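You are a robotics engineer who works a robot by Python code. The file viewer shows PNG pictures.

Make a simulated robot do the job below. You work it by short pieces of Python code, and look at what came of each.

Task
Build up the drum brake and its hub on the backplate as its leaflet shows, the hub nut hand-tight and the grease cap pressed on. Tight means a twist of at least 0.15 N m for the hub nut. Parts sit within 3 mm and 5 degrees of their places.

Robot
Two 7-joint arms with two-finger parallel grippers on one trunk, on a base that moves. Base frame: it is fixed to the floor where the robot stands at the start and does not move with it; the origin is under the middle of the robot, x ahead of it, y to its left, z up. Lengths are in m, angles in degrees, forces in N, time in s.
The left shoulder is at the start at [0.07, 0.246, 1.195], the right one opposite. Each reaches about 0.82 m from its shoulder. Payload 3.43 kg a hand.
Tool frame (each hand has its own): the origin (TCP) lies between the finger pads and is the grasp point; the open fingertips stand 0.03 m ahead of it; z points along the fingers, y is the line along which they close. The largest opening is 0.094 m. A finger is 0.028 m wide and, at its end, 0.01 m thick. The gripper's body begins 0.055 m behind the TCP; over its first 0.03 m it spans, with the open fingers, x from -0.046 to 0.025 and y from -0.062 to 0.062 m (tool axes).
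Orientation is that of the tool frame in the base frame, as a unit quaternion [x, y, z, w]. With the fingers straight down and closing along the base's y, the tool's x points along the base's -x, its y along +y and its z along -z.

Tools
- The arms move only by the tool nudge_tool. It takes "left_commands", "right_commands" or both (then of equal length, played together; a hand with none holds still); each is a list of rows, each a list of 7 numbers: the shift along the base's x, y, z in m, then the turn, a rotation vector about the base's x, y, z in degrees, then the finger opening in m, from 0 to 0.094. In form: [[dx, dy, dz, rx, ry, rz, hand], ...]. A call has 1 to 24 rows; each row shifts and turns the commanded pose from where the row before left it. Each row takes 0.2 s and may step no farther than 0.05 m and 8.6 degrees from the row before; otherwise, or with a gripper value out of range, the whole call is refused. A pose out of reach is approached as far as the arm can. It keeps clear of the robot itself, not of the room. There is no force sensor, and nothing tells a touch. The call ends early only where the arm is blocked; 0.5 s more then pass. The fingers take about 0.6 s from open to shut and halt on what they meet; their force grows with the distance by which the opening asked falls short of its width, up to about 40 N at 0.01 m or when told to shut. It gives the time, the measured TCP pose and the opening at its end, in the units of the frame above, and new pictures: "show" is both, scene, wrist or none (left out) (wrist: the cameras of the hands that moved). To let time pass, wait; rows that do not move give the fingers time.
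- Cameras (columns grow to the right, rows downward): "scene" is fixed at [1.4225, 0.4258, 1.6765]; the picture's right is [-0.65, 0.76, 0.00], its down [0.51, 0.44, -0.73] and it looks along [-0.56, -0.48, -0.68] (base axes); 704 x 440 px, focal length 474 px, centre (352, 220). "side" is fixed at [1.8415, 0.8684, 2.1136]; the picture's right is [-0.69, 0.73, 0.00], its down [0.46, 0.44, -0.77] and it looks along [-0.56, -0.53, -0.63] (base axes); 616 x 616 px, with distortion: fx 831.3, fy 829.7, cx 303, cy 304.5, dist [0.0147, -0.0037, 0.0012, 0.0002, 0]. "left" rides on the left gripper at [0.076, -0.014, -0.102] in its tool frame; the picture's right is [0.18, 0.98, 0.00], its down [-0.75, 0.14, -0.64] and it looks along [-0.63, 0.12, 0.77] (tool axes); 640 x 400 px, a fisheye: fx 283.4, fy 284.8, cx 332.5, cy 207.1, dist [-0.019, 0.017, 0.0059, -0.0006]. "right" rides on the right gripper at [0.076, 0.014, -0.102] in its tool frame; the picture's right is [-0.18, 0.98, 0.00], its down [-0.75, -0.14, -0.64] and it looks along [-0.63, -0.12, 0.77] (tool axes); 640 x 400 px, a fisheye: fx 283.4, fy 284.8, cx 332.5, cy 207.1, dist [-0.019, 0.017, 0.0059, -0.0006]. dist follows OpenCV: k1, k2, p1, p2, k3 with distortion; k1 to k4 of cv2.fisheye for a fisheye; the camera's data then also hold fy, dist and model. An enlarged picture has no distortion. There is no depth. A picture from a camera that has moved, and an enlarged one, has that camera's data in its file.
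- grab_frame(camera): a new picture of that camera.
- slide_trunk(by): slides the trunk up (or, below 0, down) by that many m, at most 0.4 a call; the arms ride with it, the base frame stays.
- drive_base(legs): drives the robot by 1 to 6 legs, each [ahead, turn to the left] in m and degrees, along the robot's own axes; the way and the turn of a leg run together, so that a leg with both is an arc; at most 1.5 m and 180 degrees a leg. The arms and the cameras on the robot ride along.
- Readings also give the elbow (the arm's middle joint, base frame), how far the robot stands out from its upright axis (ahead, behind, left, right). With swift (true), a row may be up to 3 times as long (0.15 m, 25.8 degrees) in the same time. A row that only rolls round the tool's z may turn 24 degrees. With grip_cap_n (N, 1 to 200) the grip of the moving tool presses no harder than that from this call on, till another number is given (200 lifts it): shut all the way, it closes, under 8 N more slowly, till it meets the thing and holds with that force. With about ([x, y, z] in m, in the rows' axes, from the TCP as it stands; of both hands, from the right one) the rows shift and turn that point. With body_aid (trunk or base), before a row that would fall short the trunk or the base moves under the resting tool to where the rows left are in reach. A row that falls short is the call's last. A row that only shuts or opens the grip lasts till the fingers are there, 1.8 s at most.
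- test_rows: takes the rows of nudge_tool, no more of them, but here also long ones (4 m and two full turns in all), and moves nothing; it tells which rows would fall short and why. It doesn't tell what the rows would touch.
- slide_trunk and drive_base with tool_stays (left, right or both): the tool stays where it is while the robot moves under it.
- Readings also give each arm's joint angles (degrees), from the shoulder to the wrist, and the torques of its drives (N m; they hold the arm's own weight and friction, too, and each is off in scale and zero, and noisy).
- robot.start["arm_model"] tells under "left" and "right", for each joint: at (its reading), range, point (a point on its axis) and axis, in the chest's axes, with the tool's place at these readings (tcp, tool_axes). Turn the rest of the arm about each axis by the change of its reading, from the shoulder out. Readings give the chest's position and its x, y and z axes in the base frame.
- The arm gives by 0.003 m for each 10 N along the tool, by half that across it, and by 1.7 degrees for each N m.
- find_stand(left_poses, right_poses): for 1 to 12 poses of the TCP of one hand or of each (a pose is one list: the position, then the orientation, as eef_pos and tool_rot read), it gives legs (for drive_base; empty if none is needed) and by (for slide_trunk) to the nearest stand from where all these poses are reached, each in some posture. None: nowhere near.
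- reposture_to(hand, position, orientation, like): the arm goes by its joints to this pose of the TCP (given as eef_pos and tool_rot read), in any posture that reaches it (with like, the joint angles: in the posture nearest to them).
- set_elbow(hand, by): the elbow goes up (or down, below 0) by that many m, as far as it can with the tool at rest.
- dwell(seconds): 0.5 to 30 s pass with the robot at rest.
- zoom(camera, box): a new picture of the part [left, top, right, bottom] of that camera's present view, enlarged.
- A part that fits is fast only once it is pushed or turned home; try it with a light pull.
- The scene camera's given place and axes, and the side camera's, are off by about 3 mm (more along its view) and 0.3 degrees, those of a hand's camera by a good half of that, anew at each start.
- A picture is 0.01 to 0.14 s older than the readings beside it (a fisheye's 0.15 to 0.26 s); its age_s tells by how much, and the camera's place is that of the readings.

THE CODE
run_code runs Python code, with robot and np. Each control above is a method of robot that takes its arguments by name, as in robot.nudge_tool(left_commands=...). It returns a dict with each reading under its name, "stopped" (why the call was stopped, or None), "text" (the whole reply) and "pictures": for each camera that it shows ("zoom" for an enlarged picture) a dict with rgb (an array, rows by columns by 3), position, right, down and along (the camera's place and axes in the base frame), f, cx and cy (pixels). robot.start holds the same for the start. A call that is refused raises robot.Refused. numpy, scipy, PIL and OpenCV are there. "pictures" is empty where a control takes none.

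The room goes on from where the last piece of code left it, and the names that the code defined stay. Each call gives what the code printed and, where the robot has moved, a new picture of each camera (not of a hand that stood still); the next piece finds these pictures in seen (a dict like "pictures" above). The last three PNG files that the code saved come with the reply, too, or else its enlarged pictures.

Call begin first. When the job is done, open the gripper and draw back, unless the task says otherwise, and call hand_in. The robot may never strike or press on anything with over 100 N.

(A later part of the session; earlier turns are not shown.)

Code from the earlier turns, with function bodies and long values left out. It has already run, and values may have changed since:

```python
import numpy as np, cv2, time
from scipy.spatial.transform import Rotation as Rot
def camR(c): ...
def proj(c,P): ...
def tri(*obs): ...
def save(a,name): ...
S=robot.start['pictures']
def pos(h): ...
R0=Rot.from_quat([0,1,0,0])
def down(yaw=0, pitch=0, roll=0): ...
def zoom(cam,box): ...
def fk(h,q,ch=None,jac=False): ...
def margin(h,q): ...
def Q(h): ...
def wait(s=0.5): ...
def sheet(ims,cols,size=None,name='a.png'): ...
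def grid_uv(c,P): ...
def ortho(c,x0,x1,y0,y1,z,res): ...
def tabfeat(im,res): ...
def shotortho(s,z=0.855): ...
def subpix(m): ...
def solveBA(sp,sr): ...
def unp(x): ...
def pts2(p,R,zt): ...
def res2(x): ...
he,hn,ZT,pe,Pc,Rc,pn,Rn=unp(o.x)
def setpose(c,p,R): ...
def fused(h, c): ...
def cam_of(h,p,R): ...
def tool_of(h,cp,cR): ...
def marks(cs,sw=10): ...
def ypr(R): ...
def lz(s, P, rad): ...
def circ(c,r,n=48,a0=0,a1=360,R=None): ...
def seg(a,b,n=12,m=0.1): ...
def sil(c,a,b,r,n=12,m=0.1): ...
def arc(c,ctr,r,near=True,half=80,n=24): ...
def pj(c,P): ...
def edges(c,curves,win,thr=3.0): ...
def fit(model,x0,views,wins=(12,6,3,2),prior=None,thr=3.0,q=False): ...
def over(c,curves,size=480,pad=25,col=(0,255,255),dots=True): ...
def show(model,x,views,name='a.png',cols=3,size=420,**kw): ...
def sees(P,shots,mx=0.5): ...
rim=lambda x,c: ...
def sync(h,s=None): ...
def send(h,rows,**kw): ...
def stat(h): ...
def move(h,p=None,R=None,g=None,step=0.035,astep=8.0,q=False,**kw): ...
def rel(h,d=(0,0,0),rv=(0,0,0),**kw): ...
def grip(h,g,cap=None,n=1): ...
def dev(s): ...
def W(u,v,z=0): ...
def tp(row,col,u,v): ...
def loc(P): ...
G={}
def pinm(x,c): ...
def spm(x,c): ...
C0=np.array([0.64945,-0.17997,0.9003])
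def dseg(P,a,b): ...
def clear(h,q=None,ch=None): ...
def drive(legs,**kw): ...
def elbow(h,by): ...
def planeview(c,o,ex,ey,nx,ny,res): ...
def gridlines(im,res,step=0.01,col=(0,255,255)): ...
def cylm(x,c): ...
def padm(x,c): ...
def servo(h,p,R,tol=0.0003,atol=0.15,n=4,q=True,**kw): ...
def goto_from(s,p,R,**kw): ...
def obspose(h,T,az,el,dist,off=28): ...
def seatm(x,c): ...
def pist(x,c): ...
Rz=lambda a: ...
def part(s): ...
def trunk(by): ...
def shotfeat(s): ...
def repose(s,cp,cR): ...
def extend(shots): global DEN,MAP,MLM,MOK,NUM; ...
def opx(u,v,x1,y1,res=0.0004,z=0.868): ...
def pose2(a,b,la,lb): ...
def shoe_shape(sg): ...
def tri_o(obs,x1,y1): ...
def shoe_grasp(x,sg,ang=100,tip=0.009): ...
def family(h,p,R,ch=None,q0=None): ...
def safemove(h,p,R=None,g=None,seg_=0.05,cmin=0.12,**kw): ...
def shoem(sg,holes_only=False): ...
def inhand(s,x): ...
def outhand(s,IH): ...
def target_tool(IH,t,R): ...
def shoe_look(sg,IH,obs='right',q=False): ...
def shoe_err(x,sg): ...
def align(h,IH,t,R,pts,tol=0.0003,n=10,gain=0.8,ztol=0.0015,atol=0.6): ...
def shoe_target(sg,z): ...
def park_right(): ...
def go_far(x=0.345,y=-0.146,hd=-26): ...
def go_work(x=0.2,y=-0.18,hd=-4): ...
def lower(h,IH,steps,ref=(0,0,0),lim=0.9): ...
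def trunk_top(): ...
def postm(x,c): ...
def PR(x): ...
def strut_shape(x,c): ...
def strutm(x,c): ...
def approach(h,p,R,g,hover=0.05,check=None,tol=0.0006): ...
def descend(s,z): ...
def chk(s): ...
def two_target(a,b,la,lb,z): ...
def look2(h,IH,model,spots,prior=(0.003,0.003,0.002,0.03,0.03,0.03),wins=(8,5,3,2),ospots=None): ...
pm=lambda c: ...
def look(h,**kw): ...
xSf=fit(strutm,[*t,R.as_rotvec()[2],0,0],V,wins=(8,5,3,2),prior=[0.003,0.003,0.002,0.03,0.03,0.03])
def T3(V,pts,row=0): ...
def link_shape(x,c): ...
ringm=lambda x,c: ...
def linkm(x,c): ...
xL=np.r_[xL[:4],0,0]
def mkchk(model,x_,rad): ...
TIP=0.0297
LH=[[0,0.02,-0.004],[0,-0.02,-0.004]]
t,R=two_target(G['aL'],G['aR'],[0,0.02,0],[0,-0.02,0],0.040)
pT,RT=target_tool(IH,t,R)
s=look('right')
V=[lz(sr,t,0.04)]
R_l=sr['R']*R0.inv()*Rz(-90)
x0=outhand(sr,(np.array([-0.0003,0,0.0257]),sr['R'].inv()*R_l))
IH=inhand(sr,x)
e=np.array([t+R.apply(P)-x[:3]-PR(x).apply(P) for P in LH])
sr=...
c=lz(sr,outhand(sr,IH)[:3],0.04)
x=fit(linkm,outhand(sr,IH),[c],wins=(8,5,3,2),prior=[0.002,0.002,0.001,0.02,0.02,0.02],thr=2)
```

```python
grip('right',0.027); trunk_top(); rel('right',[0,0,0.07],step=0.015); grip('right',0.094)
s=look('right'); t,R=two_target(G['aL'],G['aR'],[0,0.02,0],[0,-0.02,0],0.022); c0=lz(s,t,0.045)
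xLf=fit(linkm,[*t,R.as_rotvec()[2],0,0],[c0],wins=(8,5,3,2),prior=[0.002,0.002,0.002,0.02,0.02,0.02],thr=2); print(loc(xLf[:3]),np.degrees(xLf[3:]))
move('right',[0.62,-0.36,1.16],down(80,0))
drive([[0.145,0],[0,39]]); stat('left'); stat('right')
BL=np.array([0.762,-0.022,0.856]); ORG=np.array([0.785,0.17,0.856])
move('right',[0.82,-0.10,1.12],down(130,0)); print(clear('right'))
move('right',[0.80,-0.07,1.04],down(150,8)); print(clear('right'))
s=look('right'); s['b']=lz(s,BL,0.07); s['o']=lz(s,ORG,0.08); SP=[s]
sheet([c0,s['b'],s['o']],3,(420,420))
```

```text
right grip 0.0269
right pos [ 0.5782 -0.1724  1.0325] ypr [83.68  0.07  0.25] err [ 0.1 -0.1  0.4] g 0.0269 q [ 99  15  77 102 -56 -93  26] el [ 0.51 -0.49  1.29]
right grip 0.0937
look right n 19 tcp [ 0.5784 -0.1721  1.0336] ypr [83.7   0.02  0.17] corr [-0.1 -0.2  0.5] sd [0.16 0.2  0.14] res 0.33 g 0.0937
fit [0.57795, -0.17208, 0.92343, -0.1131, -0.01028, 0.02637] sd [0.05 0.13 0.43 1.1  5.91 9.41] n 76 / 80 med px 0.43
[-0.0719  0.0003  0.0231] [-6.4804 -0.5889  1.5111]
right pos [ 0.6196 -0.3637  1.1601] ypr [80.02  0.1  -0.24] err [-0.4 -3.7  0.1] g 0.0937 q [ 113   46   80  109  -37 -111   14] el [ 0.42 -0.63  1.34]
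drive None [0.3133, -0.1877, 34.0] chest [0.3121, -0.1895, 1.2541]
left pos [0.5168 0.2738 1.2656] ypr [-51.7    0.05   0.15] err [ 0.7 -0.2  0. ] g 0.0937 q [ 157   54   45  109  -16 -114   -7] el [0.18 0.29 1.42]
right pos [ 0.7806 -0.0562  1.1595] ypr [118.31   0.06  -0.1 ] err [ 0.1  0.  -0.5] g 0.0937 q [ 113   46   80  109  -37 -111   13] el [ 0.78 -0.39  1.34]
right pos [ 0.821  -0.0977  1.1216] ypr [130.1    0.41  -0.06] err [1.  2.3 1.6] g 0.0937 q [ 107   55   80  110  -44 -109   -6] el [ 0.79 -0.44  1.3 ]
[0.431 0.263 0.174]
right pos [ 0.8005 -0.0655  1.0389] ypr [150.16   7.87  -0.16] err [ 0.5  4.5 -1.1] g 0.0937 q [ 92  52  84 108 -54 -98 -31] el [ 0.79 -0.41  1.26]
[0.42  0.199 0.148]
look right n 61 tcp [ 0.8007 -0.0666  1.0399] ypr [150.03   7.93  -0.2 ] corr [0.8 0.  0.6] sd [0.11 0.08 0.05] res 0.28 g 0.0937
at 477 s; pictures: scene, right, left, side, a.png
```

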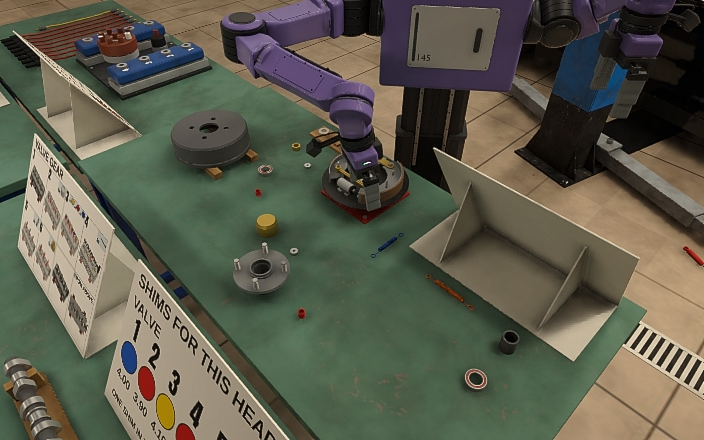

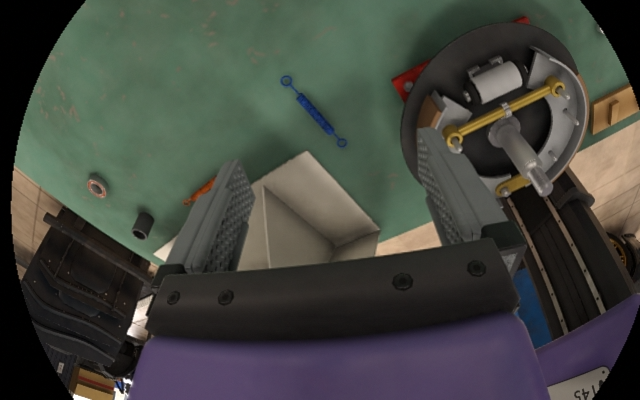

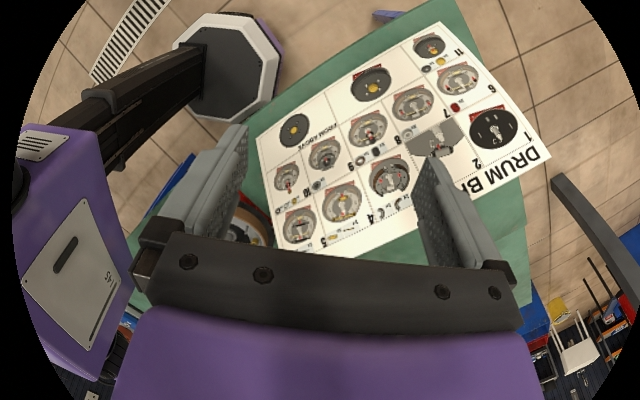

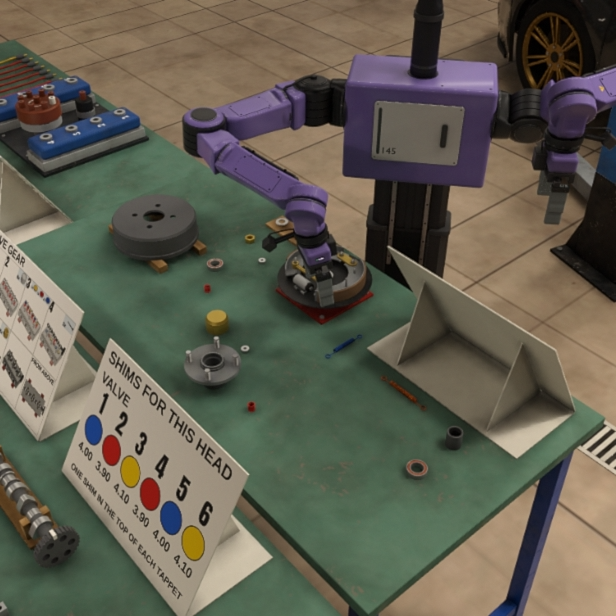

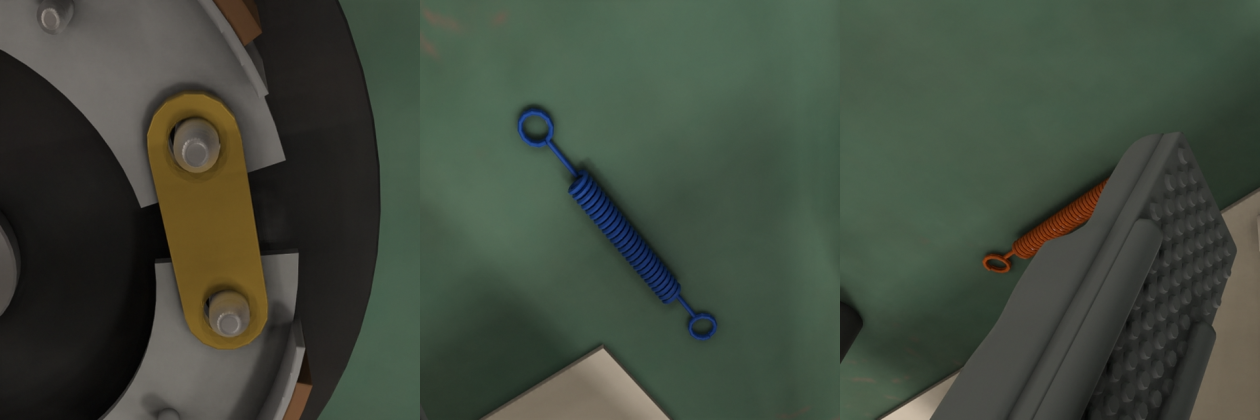

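```python
for p,R in [([0.80,-0.045,0.97],down(174,5)),([0.80,-0.07,0.97],down(95,25)),([0.84,0.05,1.0],down(110,12)),([0.85,0.13,0.99],down(150,15))]:
    move('right',p,R); print(clear('right'))
    s=look('right'); s['b']=lz(s,BL,0.07); s['o']=lz(s,ORG,0.08); SP.append(s)
sheet([SP[1]['b'],SP[2]['b'],SP[3]['o'],SP[4]['o']],2,(600,600))
```

```text
right pos [ 0.7975 -0.0442  0.9711] ypr [174.25   5.14   0.37] err [-2.5  0.8  1.1] g 0.0937 q [ 82  44  84 101 -64 -95 -55] el [ 0.8  -0.38  1.22]
[0.403 0.15  0.138]
look right n 41 tcp [ 0.7991 -0.0463  0.9716] ypr [174.11   4.96   0.27] corr [ 0.6 -0.7 -0.5] sd [0.1  0.05 0.05] res 0.38 g 0.0937
right pos [ 0.8015 -0.0708  0.9697] ypr [94.94 25.37  0.22] err [ 1.5 -0.8 -0.3] g 0.0937 q [ 77  64  84 117 -83 -60   8] el [ 0.77 -0.47  1.23]
[0.435 0.21  0.184]
look right n 36 tcp [ 0.802  -0.0713  0.9695] ypr [94.85 25.26  0.12] corr [-0.7  0.4 -0.1] sd [0.08 0.08 0.11] res 0.33 g 0.0937
right pos [0.8361 0.0489 1.002 ] ypr [109.91  11.95  -0.04] err [-3.9 -1.1  2. ] g 0.0937 q [ 87  33  84  84 -63 -84  -1] el [ 0.8  -0.32  1.24]
[0.365 0.176 0.153]
look right n 62 tcp [0.8384 0.0485 1.0019] ypr [109.8   12.01  -0.2 ] corr [ 1.1  0.2 -0.1] sd [0.07 0.07 0.06] res 0.36 g 0.0937
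right pos [0.8491 0.1299 0.9876] ypr [150.3   14.86   0.02] err [-0.9 -0.1 -2.4] g 0.0937 q [ 81   7  91  42 -51 -98 -53] el [ 0.75 -0.2   1.21]
[0.241 0.165 0.174]
look right n 42 tcp [0.8511 0.1312 0.9879] ypr [150.25  14.8   -0.08] corr [0.8 1.4 0.1] sd [0.08 0.07 0.05] res 0.35 g 0.0937
at 486 s; pictures: scene, right, side, a.png
```

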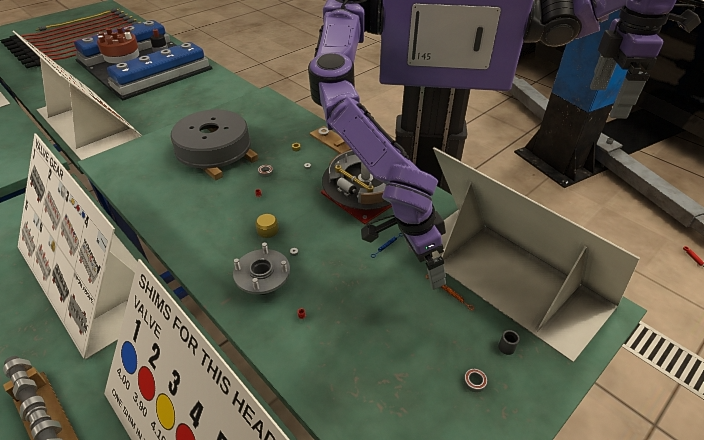

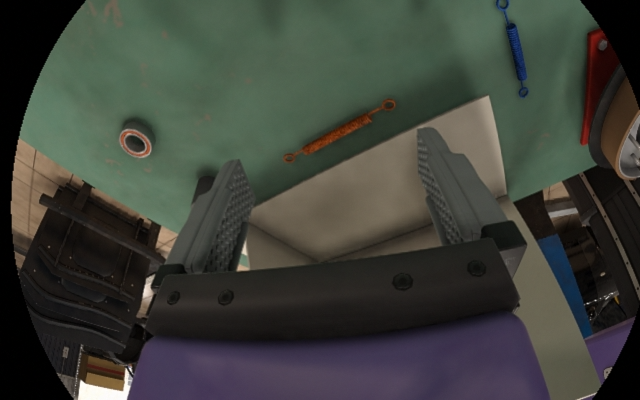

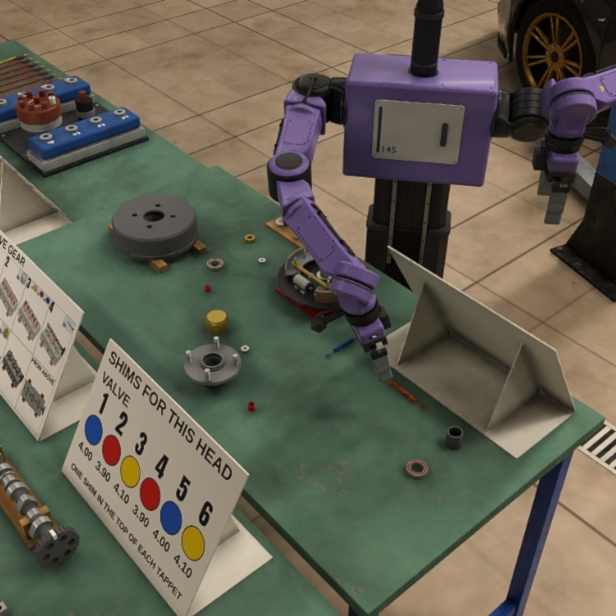

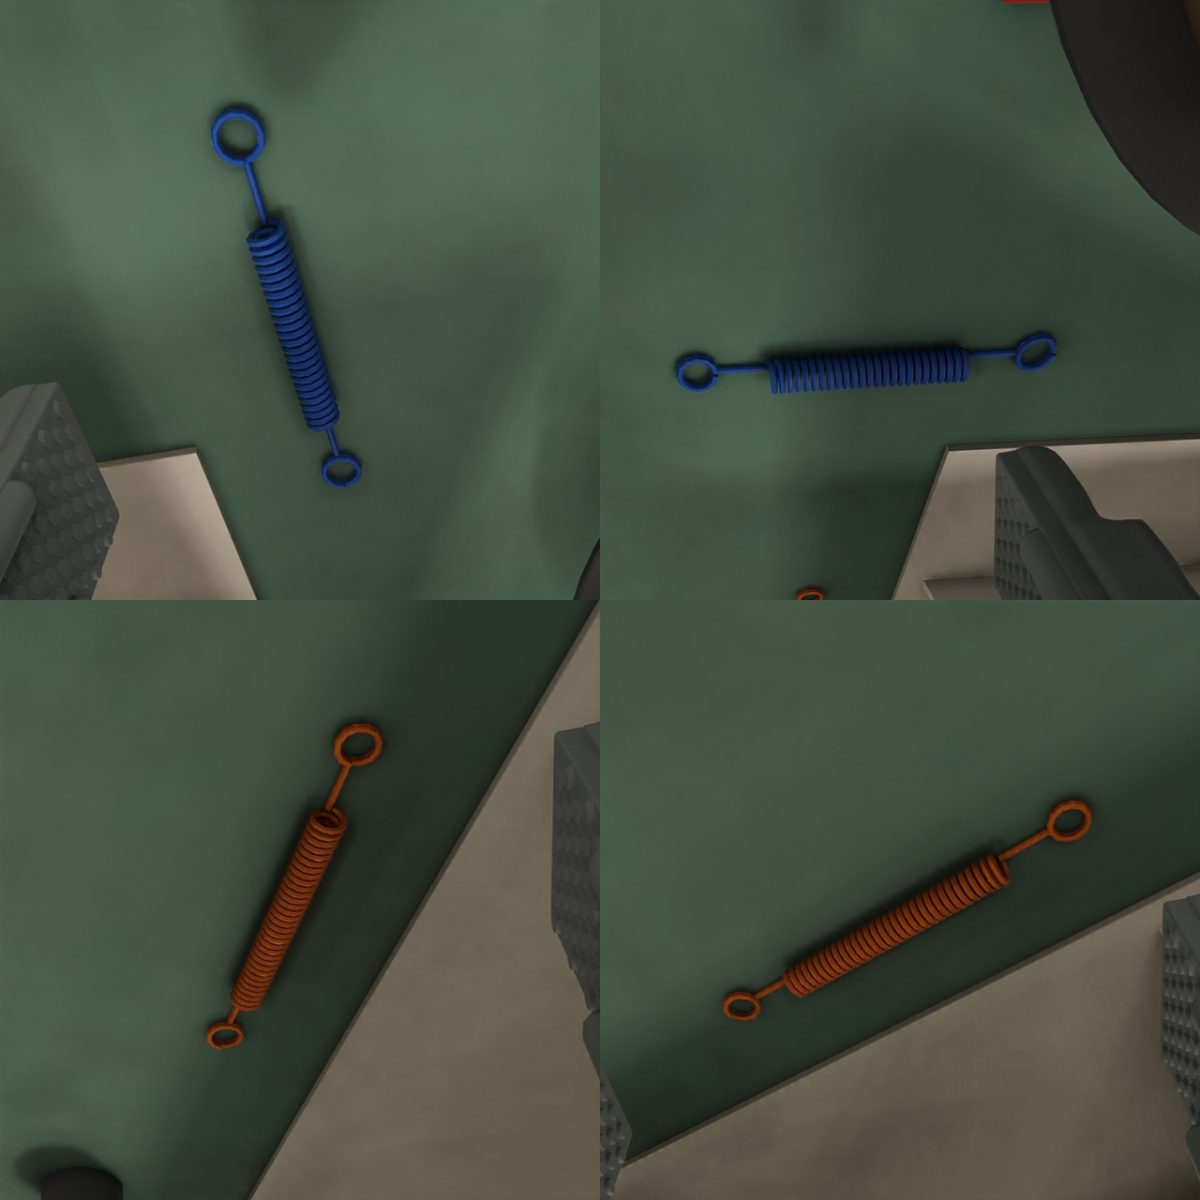

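```python
def tube(c,P,w):
    T=np.gradient(P,axis=0); n=np.cross(T,P-c['position']); n/=np.linalg.norm(n,axis=1)[:,None]; return [P+n*w,P-n*w]
def spring_curves(c,t,R,L,Re,w,zc,rc,Lc,coil=True):
    f=lambda P:R.apply(P)+np.array(t); out=[]
    for sg in (1,-1): out+=tube(c,f(circ([0,sg*L,0],Re,18,-sg*90+25,-sg*90+335)),w)
    if coil: out+=sil(c,f([0,-Lc,zc]),f([0,Lc,zc]),rc,16)
    return out
spring_shape=lambda x,c:spring_curves(c,x[:3],Rot.from_euler('z',x[3]),x[4],x[5],x[6],x[7],x[8],0.028)
k=640/600
a,e=tri((SP[1]['b'],(238*k,136*k)),(SP[2]['b'],(97*k,372*k))); b,e2=tri((SP[1]['b'],(341*k,470*k)),(SP[2]['b'],(435*k,351*k))); print(a,b,np.linalg.norm(a-b))
VB=[SP[i]['b'] for i in (0,1,2)]
xBl=fit(spring_shape,pose2(a,b,np.array([0,0.05,0]),np.array([0,-0.05,0]))+[0.05,0.0052,0.0009,0.004,0.005],VB,wins=(4,3,2,2))
a,e=tri((SP[3]['o'],(358*k,145*k)),(SP[4]['o'],(469*k,220*k))); b,e2=tri((SP[3]['o'],(225*k,435*k)),(SP[4]['o'],(141*k,405*k))); print(a,b,np.linalg.norm(a-b))
VO=[SP[i]['o'] for i in (3,4)]
xOr=fit(spring_shape,pose2(b,a,np.array([0,0.058,0]),np.array([0,-0.058,0]))+[np.linalg.norm(a-b)/2,0.0052,0.0009,0.004,0.005],VO,wins=(4,3,2,2))
sheet([over(c,spring_shape(xBl,c),600) for c in VB[2:]]+[over(c,spring_shape(xOr,c),600) for c in VO[1:]],2)
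```

```text
[ 0.8119 -0.0217  0.852 ] [ 0.7117 -0.0135  0.8519] 0.100554548076035
fit [0.76162, -0.01761, 0.85205, 4.63905, 0.04995, 0.00528, 0.0006, 0.00333, 0.00474] sd [0.03 0.03 0.05 0.36 0.02 0.01 0.01 0.05 0.02] n 304 / 312 med px 0.46
[0.7808 0.1131 0.8525] [0.7931 0.2295 0.852 ] 0.11708743636298277
fit [0.78692, 0.17124, 0.85313, -0.10638, 0.05834, 0.00506, 0.00067, 0.00235, 0.00489] sd [0.04 0.05 0.07 0.36 0.03 0.02 0.01 0.05 0.02] n 207 / 208 med px 0.29
at 486 s; pictures: a.png
```

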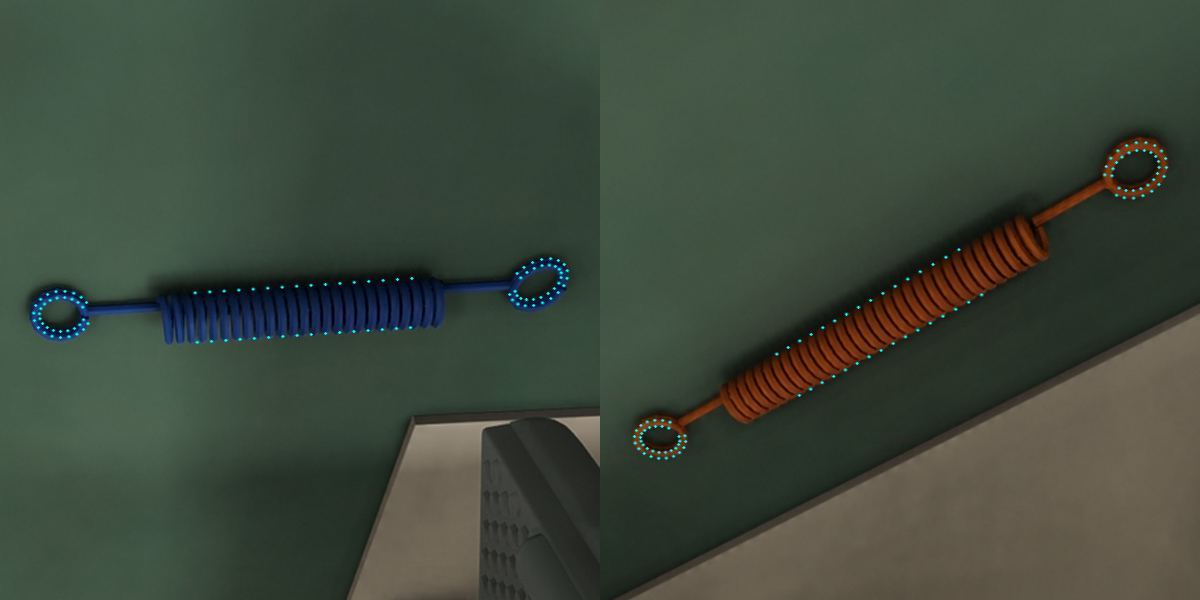

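```python
def armpts(h,q=None,ch=None):
    p,R,P,J=fk(h,Q(h) if q is None else q,ch,True); AX=J[3:].T; d=(pos(h)-p) if q is None else 0
    return p+d,R,P+d,AX
p,R,P,AX=armpts('right'); ims=[]
for cam in ('side','scene'):
    uv=proj(S[cam],P[5]); r=70 if cam=='side' else 58
    z=zoom(cam,[uv[0]-r,uv[1]-r*0.9,uv[0]+r,uv[1]+r*1.1]); im=z['rgb'].copy()
    def line(a,b,col):
        u=pj(z,np.array([a,b])).astype(int); cv2.line(im,tuple(map(int,u[0])),tuple(map(int,u[1])),col,1); 
    a6=AX[5]*np.sign(AX[5][2]); line(P[5],P[5]+a6*0.1,(0,255,0)); line(P[5],P[4],(255,255,0)); line(P[5],p,(0,255,255))
    u=pj(z,P[5][None])[0]; d=np.linalg.norm(P[5]-z['position'])
    for rr in (0.05,0.1): cv2.circle(im,(int(u[0]),int(u[1])),int(z['f']*rr/d),(255,255,255),1)
    ims.append(cv2.resize(im,(500,500)))
print(a6); sheet(ims,2)
```

```text
[-0.733  -0.1936  0.6521]
at 486 s; pictures: a.png
```

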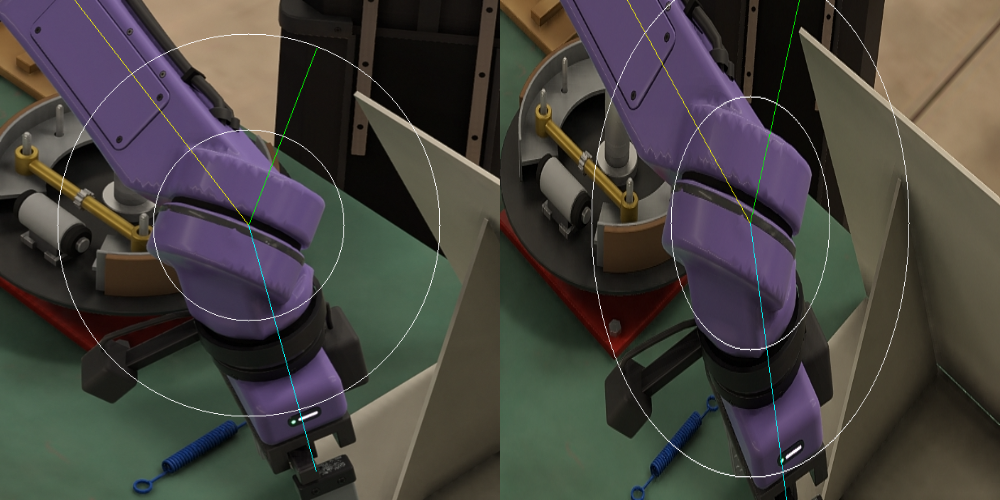

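```python
def chroma(c):
    f=cv2.GaussianBlur(c['rgb'].astype(np.float32),(0,0),0.7)+8; c['sm']=(f/f.sum(2,keepdims=True)*400).astype(np.float32); return c
xBl=fit(spring_shape,xBl,[chroma(c) for c in VB],wins=(4,3,2,2)); xOr=fit(spring_shape,xOr,[chroma(c) for c in VO],wins=(4,3,2,2))
move('right',[0.83,0.0,1.02],down(165,5))
SIDE={'p':np.array(S['side']['position'],float),'R':Rot.from_matrix(camR(S['side']))}
def sidez(P,rad):
    full=setpose(S['side'],SIDE['p'],SIDE['R']); uv=proj(full,P); r=max(20,831*rad/np.linalg.norm(P-SIDE['p']))
    return setpose(zoom('side',[uv[0]-r,uv[1]-r,uv[0]+r,uv[1]+r]),SIDE['p'],SIDE['R'])
cs=sidez(W(0,0,0.03),0.125)
def fixedm(c):
    a=lambda z:[C0[0],C0[1],z]
    return [circ(a(0.9955),0.0059,20)]+sil(c,a(0.915),a(0.965),0.012,14)+linkm(np.r_[xLf[:2],0.9223,xLf[3],0,0],c)+strutm(xSf,c)+[circ([0.6492,-0.18006,0.8998],0.1143,40,110,330)]
def sidem(x,c):
    return [SIDE['p']+Rot.from_rotvec(x[:3]).inv().apply(P-SIDE['p']-x[3:]) for P in fixedm(c)]
x=fit(sidem,np.zeros(6),[cs],wins=(25,15,8,4,2),prior=[0.005]*3+[0.003]*3)
show(sidem,x,[cs],size=640)
```

```text
fit [0.76196, -0.01773, 0.85257, 4.63147, 0.05018, 0.00521, 0.00106, 0.00297, 0.00473] sd [0.03 0.02 0.04 0.32 0.02 0.01 0.01 0.05 0.02] n 312 / 312 med px 0.37
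fit [0.7869, 0.17121, 0.85228, -0.10683, 0.05835, 0.00497, 0.00128, 0.00325, 0.00506] sd [0.04 0.05 0.07 0.37 0.03 0.02 0.01 0.05 0.02] n 207 / 208 med px 0.31
right pos [0.8265 0.0026 1.0194] ypr [164.93   5.22  -0.12] err [-3.5  2.6 -0.6] g 0.0937 q [  84   37   89   90  -58 -102  -46] el [ 0.8  -0.34  1.24]
fit [0.00311, 0.00134, -0.00206, 0.0012, 0.00175, 0.00345] sd [0.97 0.76 0.95 1.48 1.98 1.81] n 119 / 276 med px 0.42
at 488 s; pictures: scene, right, side, a.png
```

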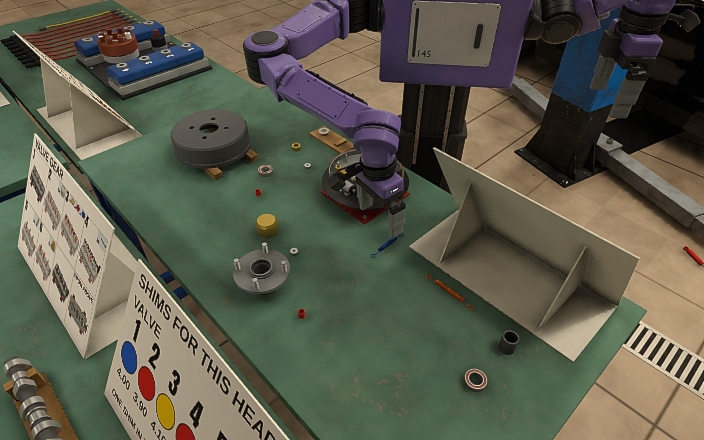

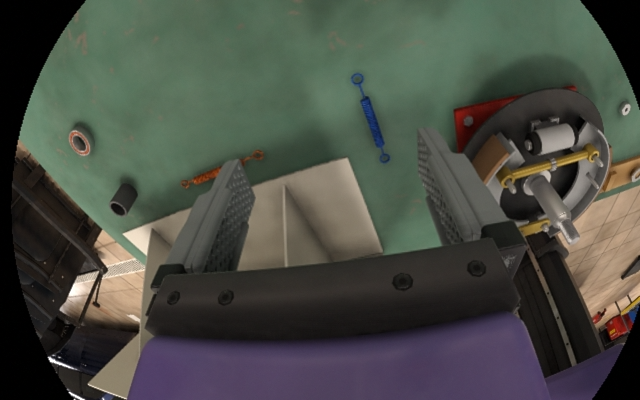

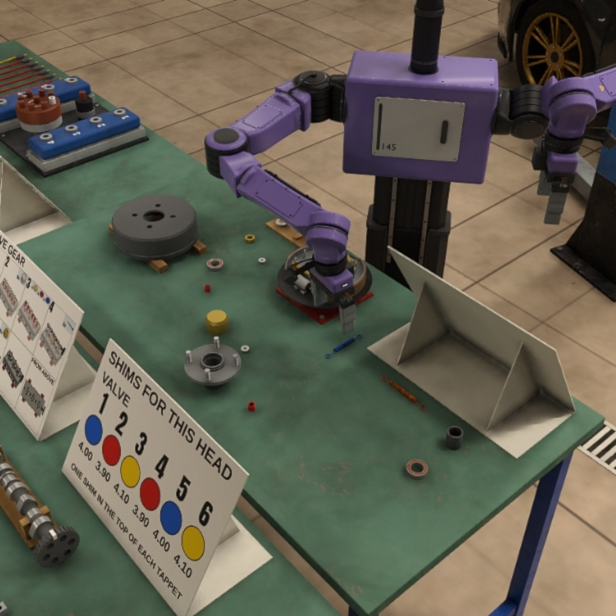

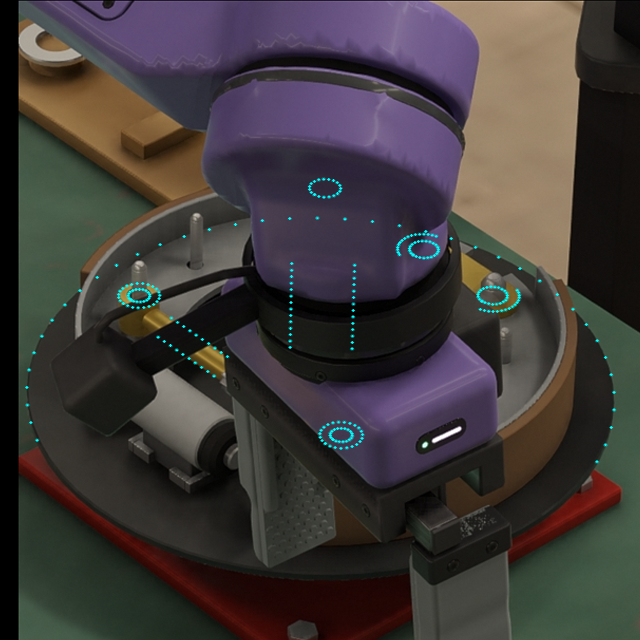

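```python
def springm(L,coil=True): return lambda x,c:spring_curves(c,x[:3],PR(x),L,0.0051,0.0011,0.0031,0.0049,0.026,coil)
def mkchk(model,x_,rad,prep=lambda c:c,tol=0.0015):
    def chk(s):
        c=prep(lz(s,x_[:3],rad)); x=fit(model,x_,[c],wins=(10,5,2),prior=[1,1,0.0002,1,0.001,0.001],q=True,thr=2); print('  part shift',((x-x_)*1000).round(2)); show(model,x,[c],size=400)
        ok=edges(c,model(x,c),2,2)[2].mean(); print('  edge share %.2f'%ok)
        assert np.abs(x-x_)[:2].max()<tol and ok>0.35
    return chk
xb=np.array([*xBl[:2],0.8524,xBl[3],0,0]); Rg=down(np.degrees(xb[3])-90); pg=np.array([xb[0],xb[1],ZT+0.0007+TIP])
move('right',[0.79,-0.03,0.97],Rg,g=0.03)
s=approach('right',pg,Rg,0.026,check=mkchk(springm(0.0501),xb,0.07,chroma)); print(clear('right'))
s=descend(s,pg[2]); print((pg-s['p'])*1000); IH=inhand(s,xb)
cs=sidez(W(0,0,0.03),0.125)
grip('right',0.014); grip('right',0.0,cap=15)
trunk_top()
s=look('right'); x0=outhand(s,IH); c=chroma(lz(s,x0[:3]+PR(x0).apply([0,0.03,0]),0.04))
x=fit(springm(0.0501),x0,[c],wins=(10,6,4,2),prior=[0.002,0.002,0.0005,0.005,0.005,0.005],thr=2); print((x-x0)*1000)
xs_=fit(sidem,np.zeros(6),[cs],wins=(25,15,8,4,2),prior=[0.005]*3+[0.003]*3)
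sheet([c,over(cs,sidem(xs_,cs),640)],2,(560,560))
```

```text
right pos [ 0.7876 -0.0296  0.9685] ypr [175.3    0.    -0.11] err [-2.4  0.4 -1.5] g 0.0693 q [ 80  41  86 103 -70 -97 -49] el [ 0.8  -0.36  1.21]
right pos [ 0.7609 -0.0181  0.9283] ypr [175.41  -0.01   0.34] err [-1.1 -0.4 -2.4] g 0.0347 q [ 76  37  84 101 -76 -94 -47] el [ 0.79 -0.34  1.19]
look right n 23 tcp [ 0.7627 -0.0169  0.9298] ypr [175.3    0.04   0.14] corr [-0.6  1.4 -0.5] sd [0.13 0.06 0.06] res 0.33 g 0.0264
  part shift [-0.04  0.12 -0.04 -0.59  0.15  0.31]
  edge share 0.97
  servo n 16 err mm [ 1.89  0.06 -0.25] deg [ 0.15 -0.05  0.07]
  servo n 16 err mm [-0.01  0.18 -0.04] deg [0.12 0.02 0.06]
  part shift [ 0.09 -0.   -0.02 -0.66  0.23  0.31]
  edge share 0.99
[0.371 0.083 0.083]
[-0.4381 -0.2555 -0.6554]
right grip 0.0166
right grip 0.0086
look right n 16 tcp [ 0.7626 -0.0179  0.9029] ypr [175.3   -0.04   0.03] corr [-0.7 -0.1 -0.2] sd [0.12 0.06 0.05] res 0.34 g 0.0086
fit [0.7619, -0.01779, 0.8728, -1.6503, 0.00089, 0.0023] sd [0.07 0.07 0.34 1.12 4.93 4.75] n 36 / 104 med px 0.55
[-0.3029  0.3214 -1.1254  1.2665 -0.896   3.3306]
fit [-0.00564, -0.00307, -0.00645, 0.0024, -0.00031, -0.00108] sd [1.05 0.99 0.94 1.73 1.94 2.29] n 80 / 276 med px 0.72
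at 499 s; pictures: scene, right, side, a.png
```

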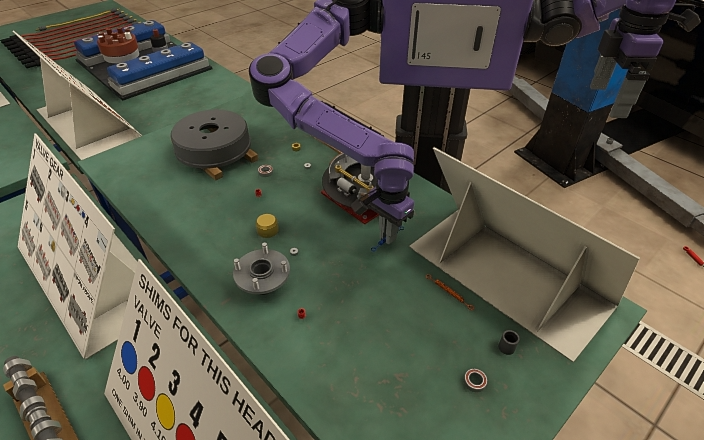

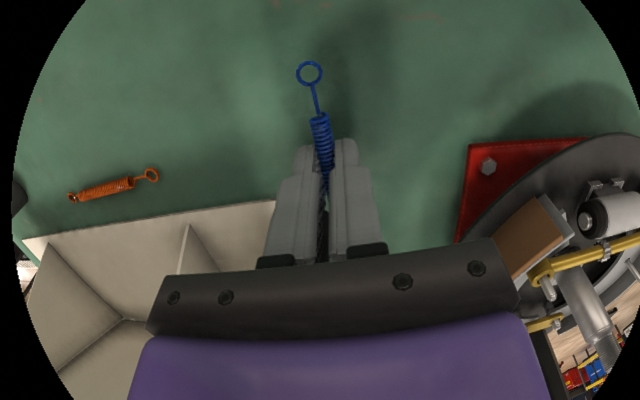

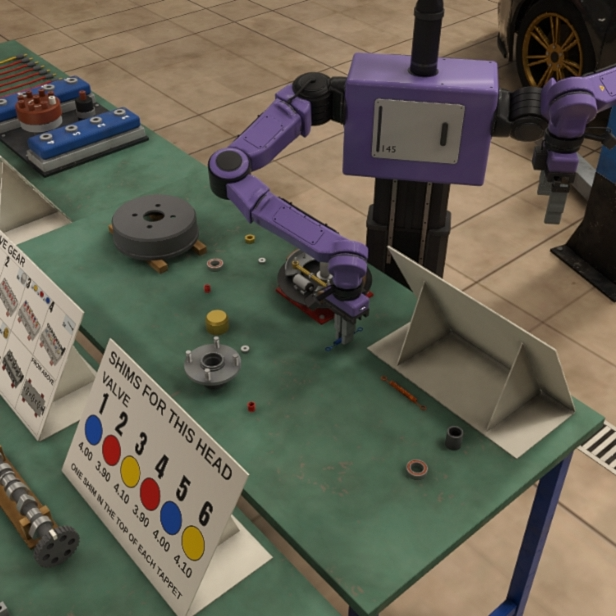

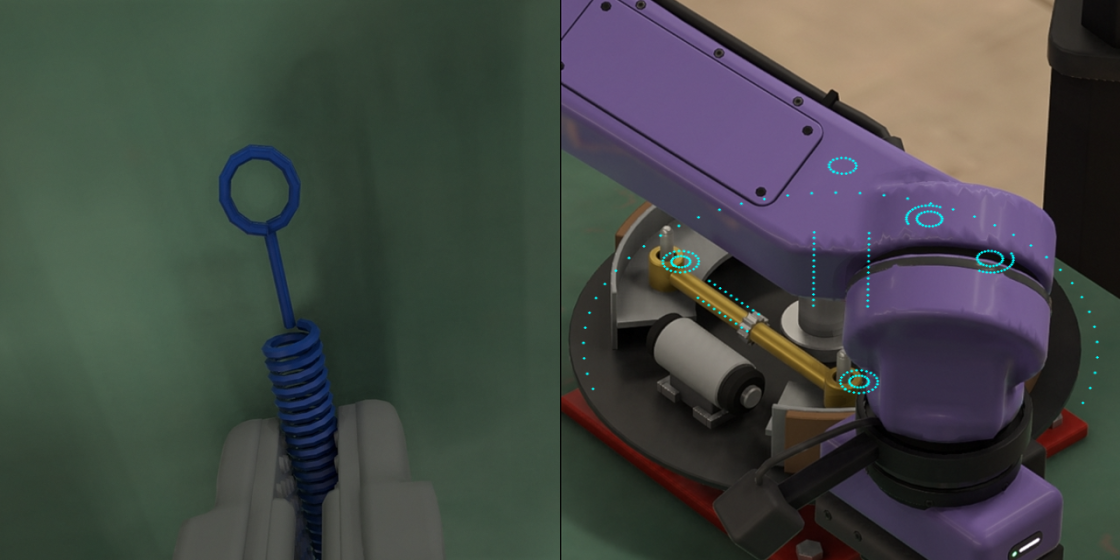

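```python
x=fit(springm(0.0501),x0,[c],wins=(10,6,4,2),prior=[0.002,0.002,0.0001,0.003,0.002,0.002],thr=2); IH=inhand(s,x); print(IH[0])
move('right',[0.78,-0.05,1.0]); move('right',[0.80,-0.14,1.12],down(125,0))
drive([[0,-38],[-0.10,0]]); stat('right'); stat('left')
cs=sidez(W(0,0,0.03),0.125)
xs_=fit(sidem,x_side if 'x_side' in dir() else np.array([0.00311,0.00134,-0.00206,0.0012,0.00175,0.00345]),[cs],wins=(10,6,4,2),prior=[0.005]*3+[0.003]*3)
im0=over(cs,sidem(xs_,cs),600)
SIDE['R']=Rot.from_rotvec(xs_[:3])*SIDE['R']; SIDE['p']=SIDE['p']+xs_[3:]
EB=[[0,0.0501,0],[0,-0.0501,0]]
t,R=two_target(G['sR'],G['sL'],*EB,0.038); pT,RT=target_tool(IH,t,R); print(pT,ypr(RT))
move('right',[0.56,-0.30,1.08],RT); move('right',[pT[0]-0.005,pT[1],1.05],RT); s=look('right'); goto_from(s,pT+[0,0,0.008],RT,step=0.012)
sr=align('right',IH,t,R,EB,tol=0.0004)
x=outhand(sr,IH); c1=chroma(lz(sr,t+R.apply([0,0.04,0]),0.03)); c2=chroma(sidez(t,0.07))
pm=[circ(G[k][:3],G[k][3],12) for k in ('sL','sR')]
sheet([im0,over(c2,springm(0.0501)(x,c2)+pm,600),cv2.resize(c1['rgb'],(600,600))],3,(480,480))
```

```text
fit [0.76205, -0.01802, 0.87388, -1.65072, 0.00156, -0.00044] sd [0.04 0.03 0.1  0.83 1.99 1.97] n 36 / 104 med px 0.56
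[-0.0006  0.0001  0.029 ]
right pos [ 0.7793 -0.0505  1.0001] ypr [175.41  -0.11  -0.23] err [-0.7 -0.5  0.1] g 0.0086 q [  82   46   87  109  -67 -100  -46] el [ 0.8  -0.38  1.23]
right pos [ 0.7977 -0.1413  1.1204] ypr [125.08   0.31  -0.1 ] err [-2.3 -1.3  0.4] g 0.0086 q [ 102   65   85  121  -45 -113    2] el [ 0.77 -0.48  1.29]
drive None [0.2124, -0.1837, -3.1] chest [0.2158, -0.1839, 1.2615]
right pos [ 0.6287 -0.4411  1.1227] ypr [87.73 -0.07 -0.41] err [0.4 0.  0.4] g 0.0086 q [ 103   65   85  121  -45 -113    2] el [ 0.4  -0.69  1.29]
left pos [0.6572 0.0597 1.2668] ypr [-89.19   0.08   0.08] err [ 0.1 -0.7 -0.1] g 0.0937 q [ 157   54   45  110  -17 -113   -8] el [0.4  0.28 1.42]
fit [0.00356, 0.00163, -0.0024, 0.00285, 0.00164, 0.00451] sd [0.52 0.45 0.5  0.84 1.02 0.98] n 249 / 276 med px 0.25
[ 0.6002 -0.1754  0.9673] [83.97 -0.02  0.12]
right pos [ 0.5567 -0.2995  1.0816] ypr [84.08  0.15  0.17] err [-3.3  0.5  1.6] g 0.0086 q [ 101   44   81  130  -53 -101   29] el [ 0.49 -0.63  1.3 ]
right pos [ 0.5892 -0.1773  1.0511] ypr [84.08  0.15  0.17] err [-6.  -1.9  1.1] g 0.0086 q [ 97  17  81 109 -56 -97  34] el [ 0.55 -0.5   1.29]
look right n 19 tcp [ 0.59   -0.1754  1.0515] ypr [84.11  0.06  0.24] corr [-0.4  1.4  0.5] sd [0.18 0.24 0.14] res 0.28 g 0.0086
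right pos [ 0.6047 -0.1729  0.9738] ypr [84.16 -0.07 -0.25] err [ 4.5  2.5 -1.5] g 0.0086 q [ 88  15  77 104 -68 -92  30] el [ 0.55 -0.49  1.24]
  align n 20 max 3.93 [-3.38 -1.83 -4.29] [ 0.06  0.46 -0.13]
  align n 21 max 2.03 [-1.26  1.21 -3.16] [ 0.01 -0.25  0.39]
  align n 18 max 0.46 [ 0.05 -0.42 -0.99] [-0.01 -0.28 -0.13]
  align n 18 max 0.76 [0.02 0.74 0.14] [ 0.02 -0.28 -0.1 ]
  align n 19 max 0.60 [ 0.49 -0.17 -0.71] [ 0.03 -0.27 -0.11]
  align n 19 max 0.68 [ 0.47 -0.39 -0.55] [ 0.03 -0.29 -0.1 ]
  align n 19 max 1.22 [-1.08 -0.37 -1.29] [ 0.03 -0.26 -0.1 ]
  align n 18 max 0.56 [-0.26  0.44  0.23] [ 0.   -0.28 -0.09]
  align n 17 max 1.20 [1.1  0.17 0.42] [ 0.01 -0.27 -0.11]
  align n 18 max 0.44 [-0.34  0.08  0.57] [ 0.02 -0.29 -0.1 ]
  align n 18 max 0.49 [-0.38  0.12  0.6 ] [ 0.02 -0.27 -0.11]
at 523 s; pictures: scene, right, left, side, a.png
```

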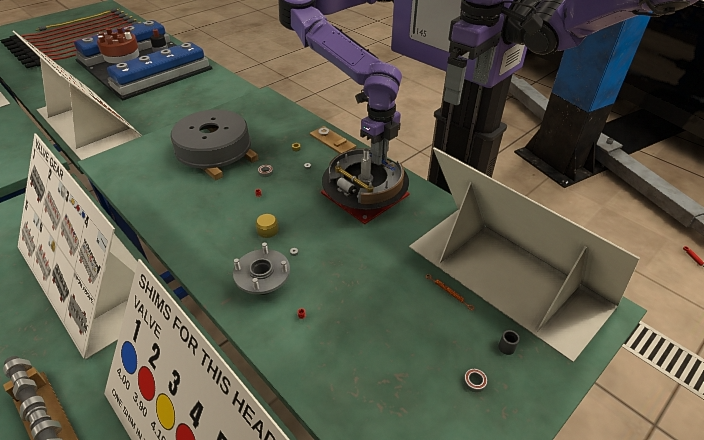

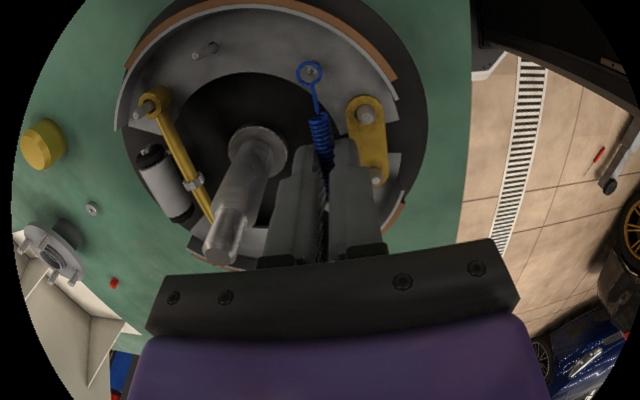

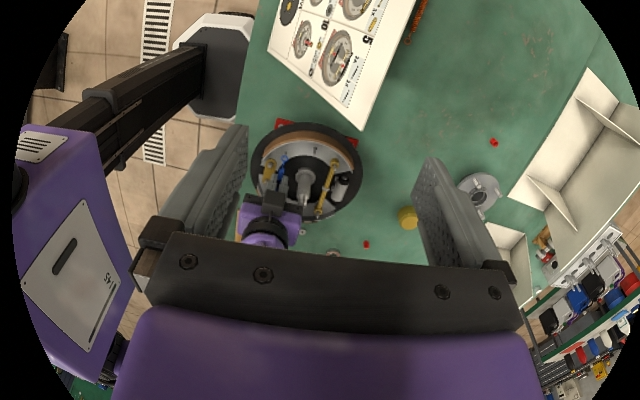

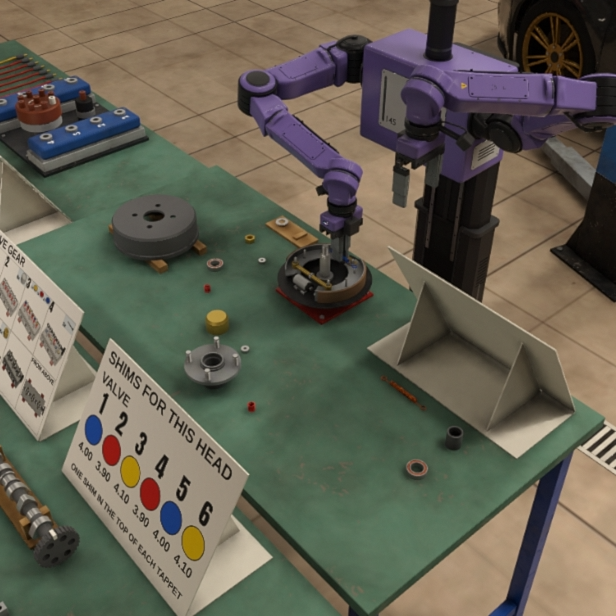

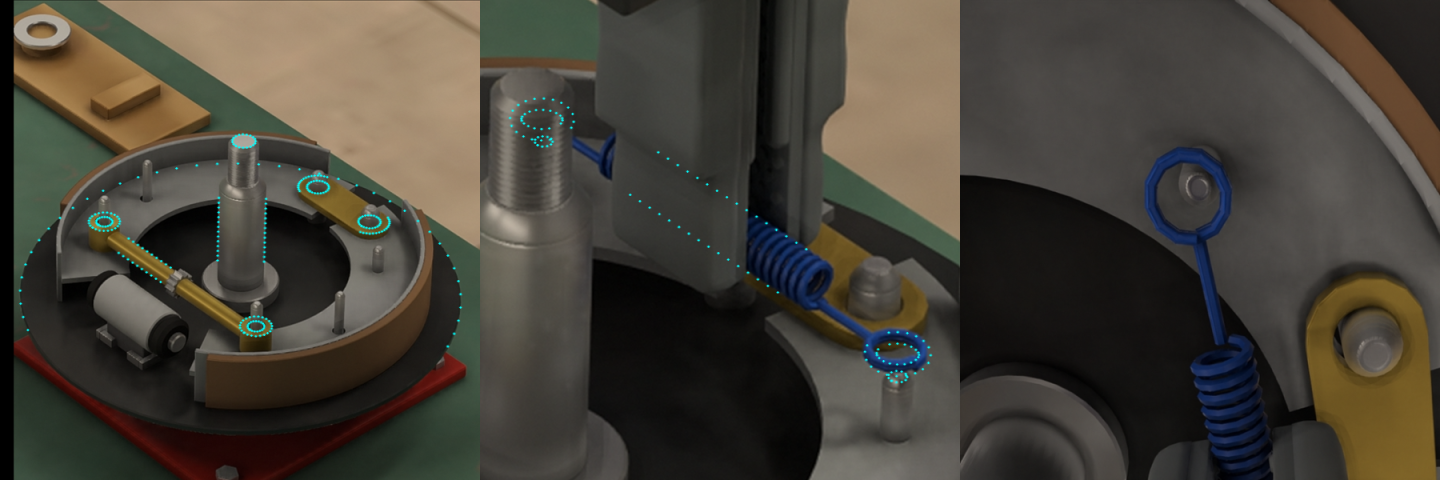

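```python
sr=lower('right',IH,[0.005,0.004,0.004])
x=outhand(sr,IH); c1=lz(sr,t+R.apply([0,0.04,-0.012]),0.03); c2=sidez(t-[0,0,0.012],0.07)
if not sr['contact']:
    grip('right',0.014); wait(0.5); trunk_top(); rel('right',[0,0,0.07],step=0.015); grip('right',0.094,cap=200)
s=look('right'); c3=chroma(lz(s,t-[0,0,0.018],0.07)); c4=chroma(sidez(t-[0,0,0.018],0.07))
t2,R2=two_target(G['sR'],G['sL'],*EB,0.020)
xBf=fit(springm(0.0501),[*t2,R2.as_rotvec()[2],0,0],[c3,c4],wins=(10,6,4,2),prior=[0.002,0.002,0.003,0.02,0.03,0.2],thr=2); print(loc(xBf[:3]),np.degrees(xBf[3:]))
sheet([c1,c2,c3,c4],4,(360,360))
```

```text
down 5.0 moved [ 0.45  0.18 -5.36] lag -0.36 z 0.0321 n 14
  down 9.0 moved [ 0.43  0.29 -9.82] lag -0.82 z 0.0277 n 15
  down 13.0 moved [  0.08  -0.08 -13.55] lag -0.55 z 0.0239 n 15
right grip 0.0139
right pos [ 0.599  -0.1745  1.0363] ypr [84.   -0.03  0.49] err [-1.8  1.1 -1. ] g 0.0139 q [ 96  16  80 107 -58 -96  32] el [ 0.55 -0.51  1.28]
right grip 0.0939
look right n 17 tcp [ 0.5998 -0.175   1.0377] ypr [84.07 -0.03  0.37] corr [0.6 0.  0.8] sd [0.19 0.2  0.19] res 0.26 g 0.0939
fit [0.60078, -0.17503, 0.92028, 3.04074, 0.00841, 0.02553] sd [ 0.03  0.03  0.05  0.6   1.68 12.74] n 149 / 208 med px 0.57
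[-0.0489 -0.0002  0.02  ] [174.2215   0.4821   1.4625]
at 532 s; pictures: scene, right, side, a.png
```

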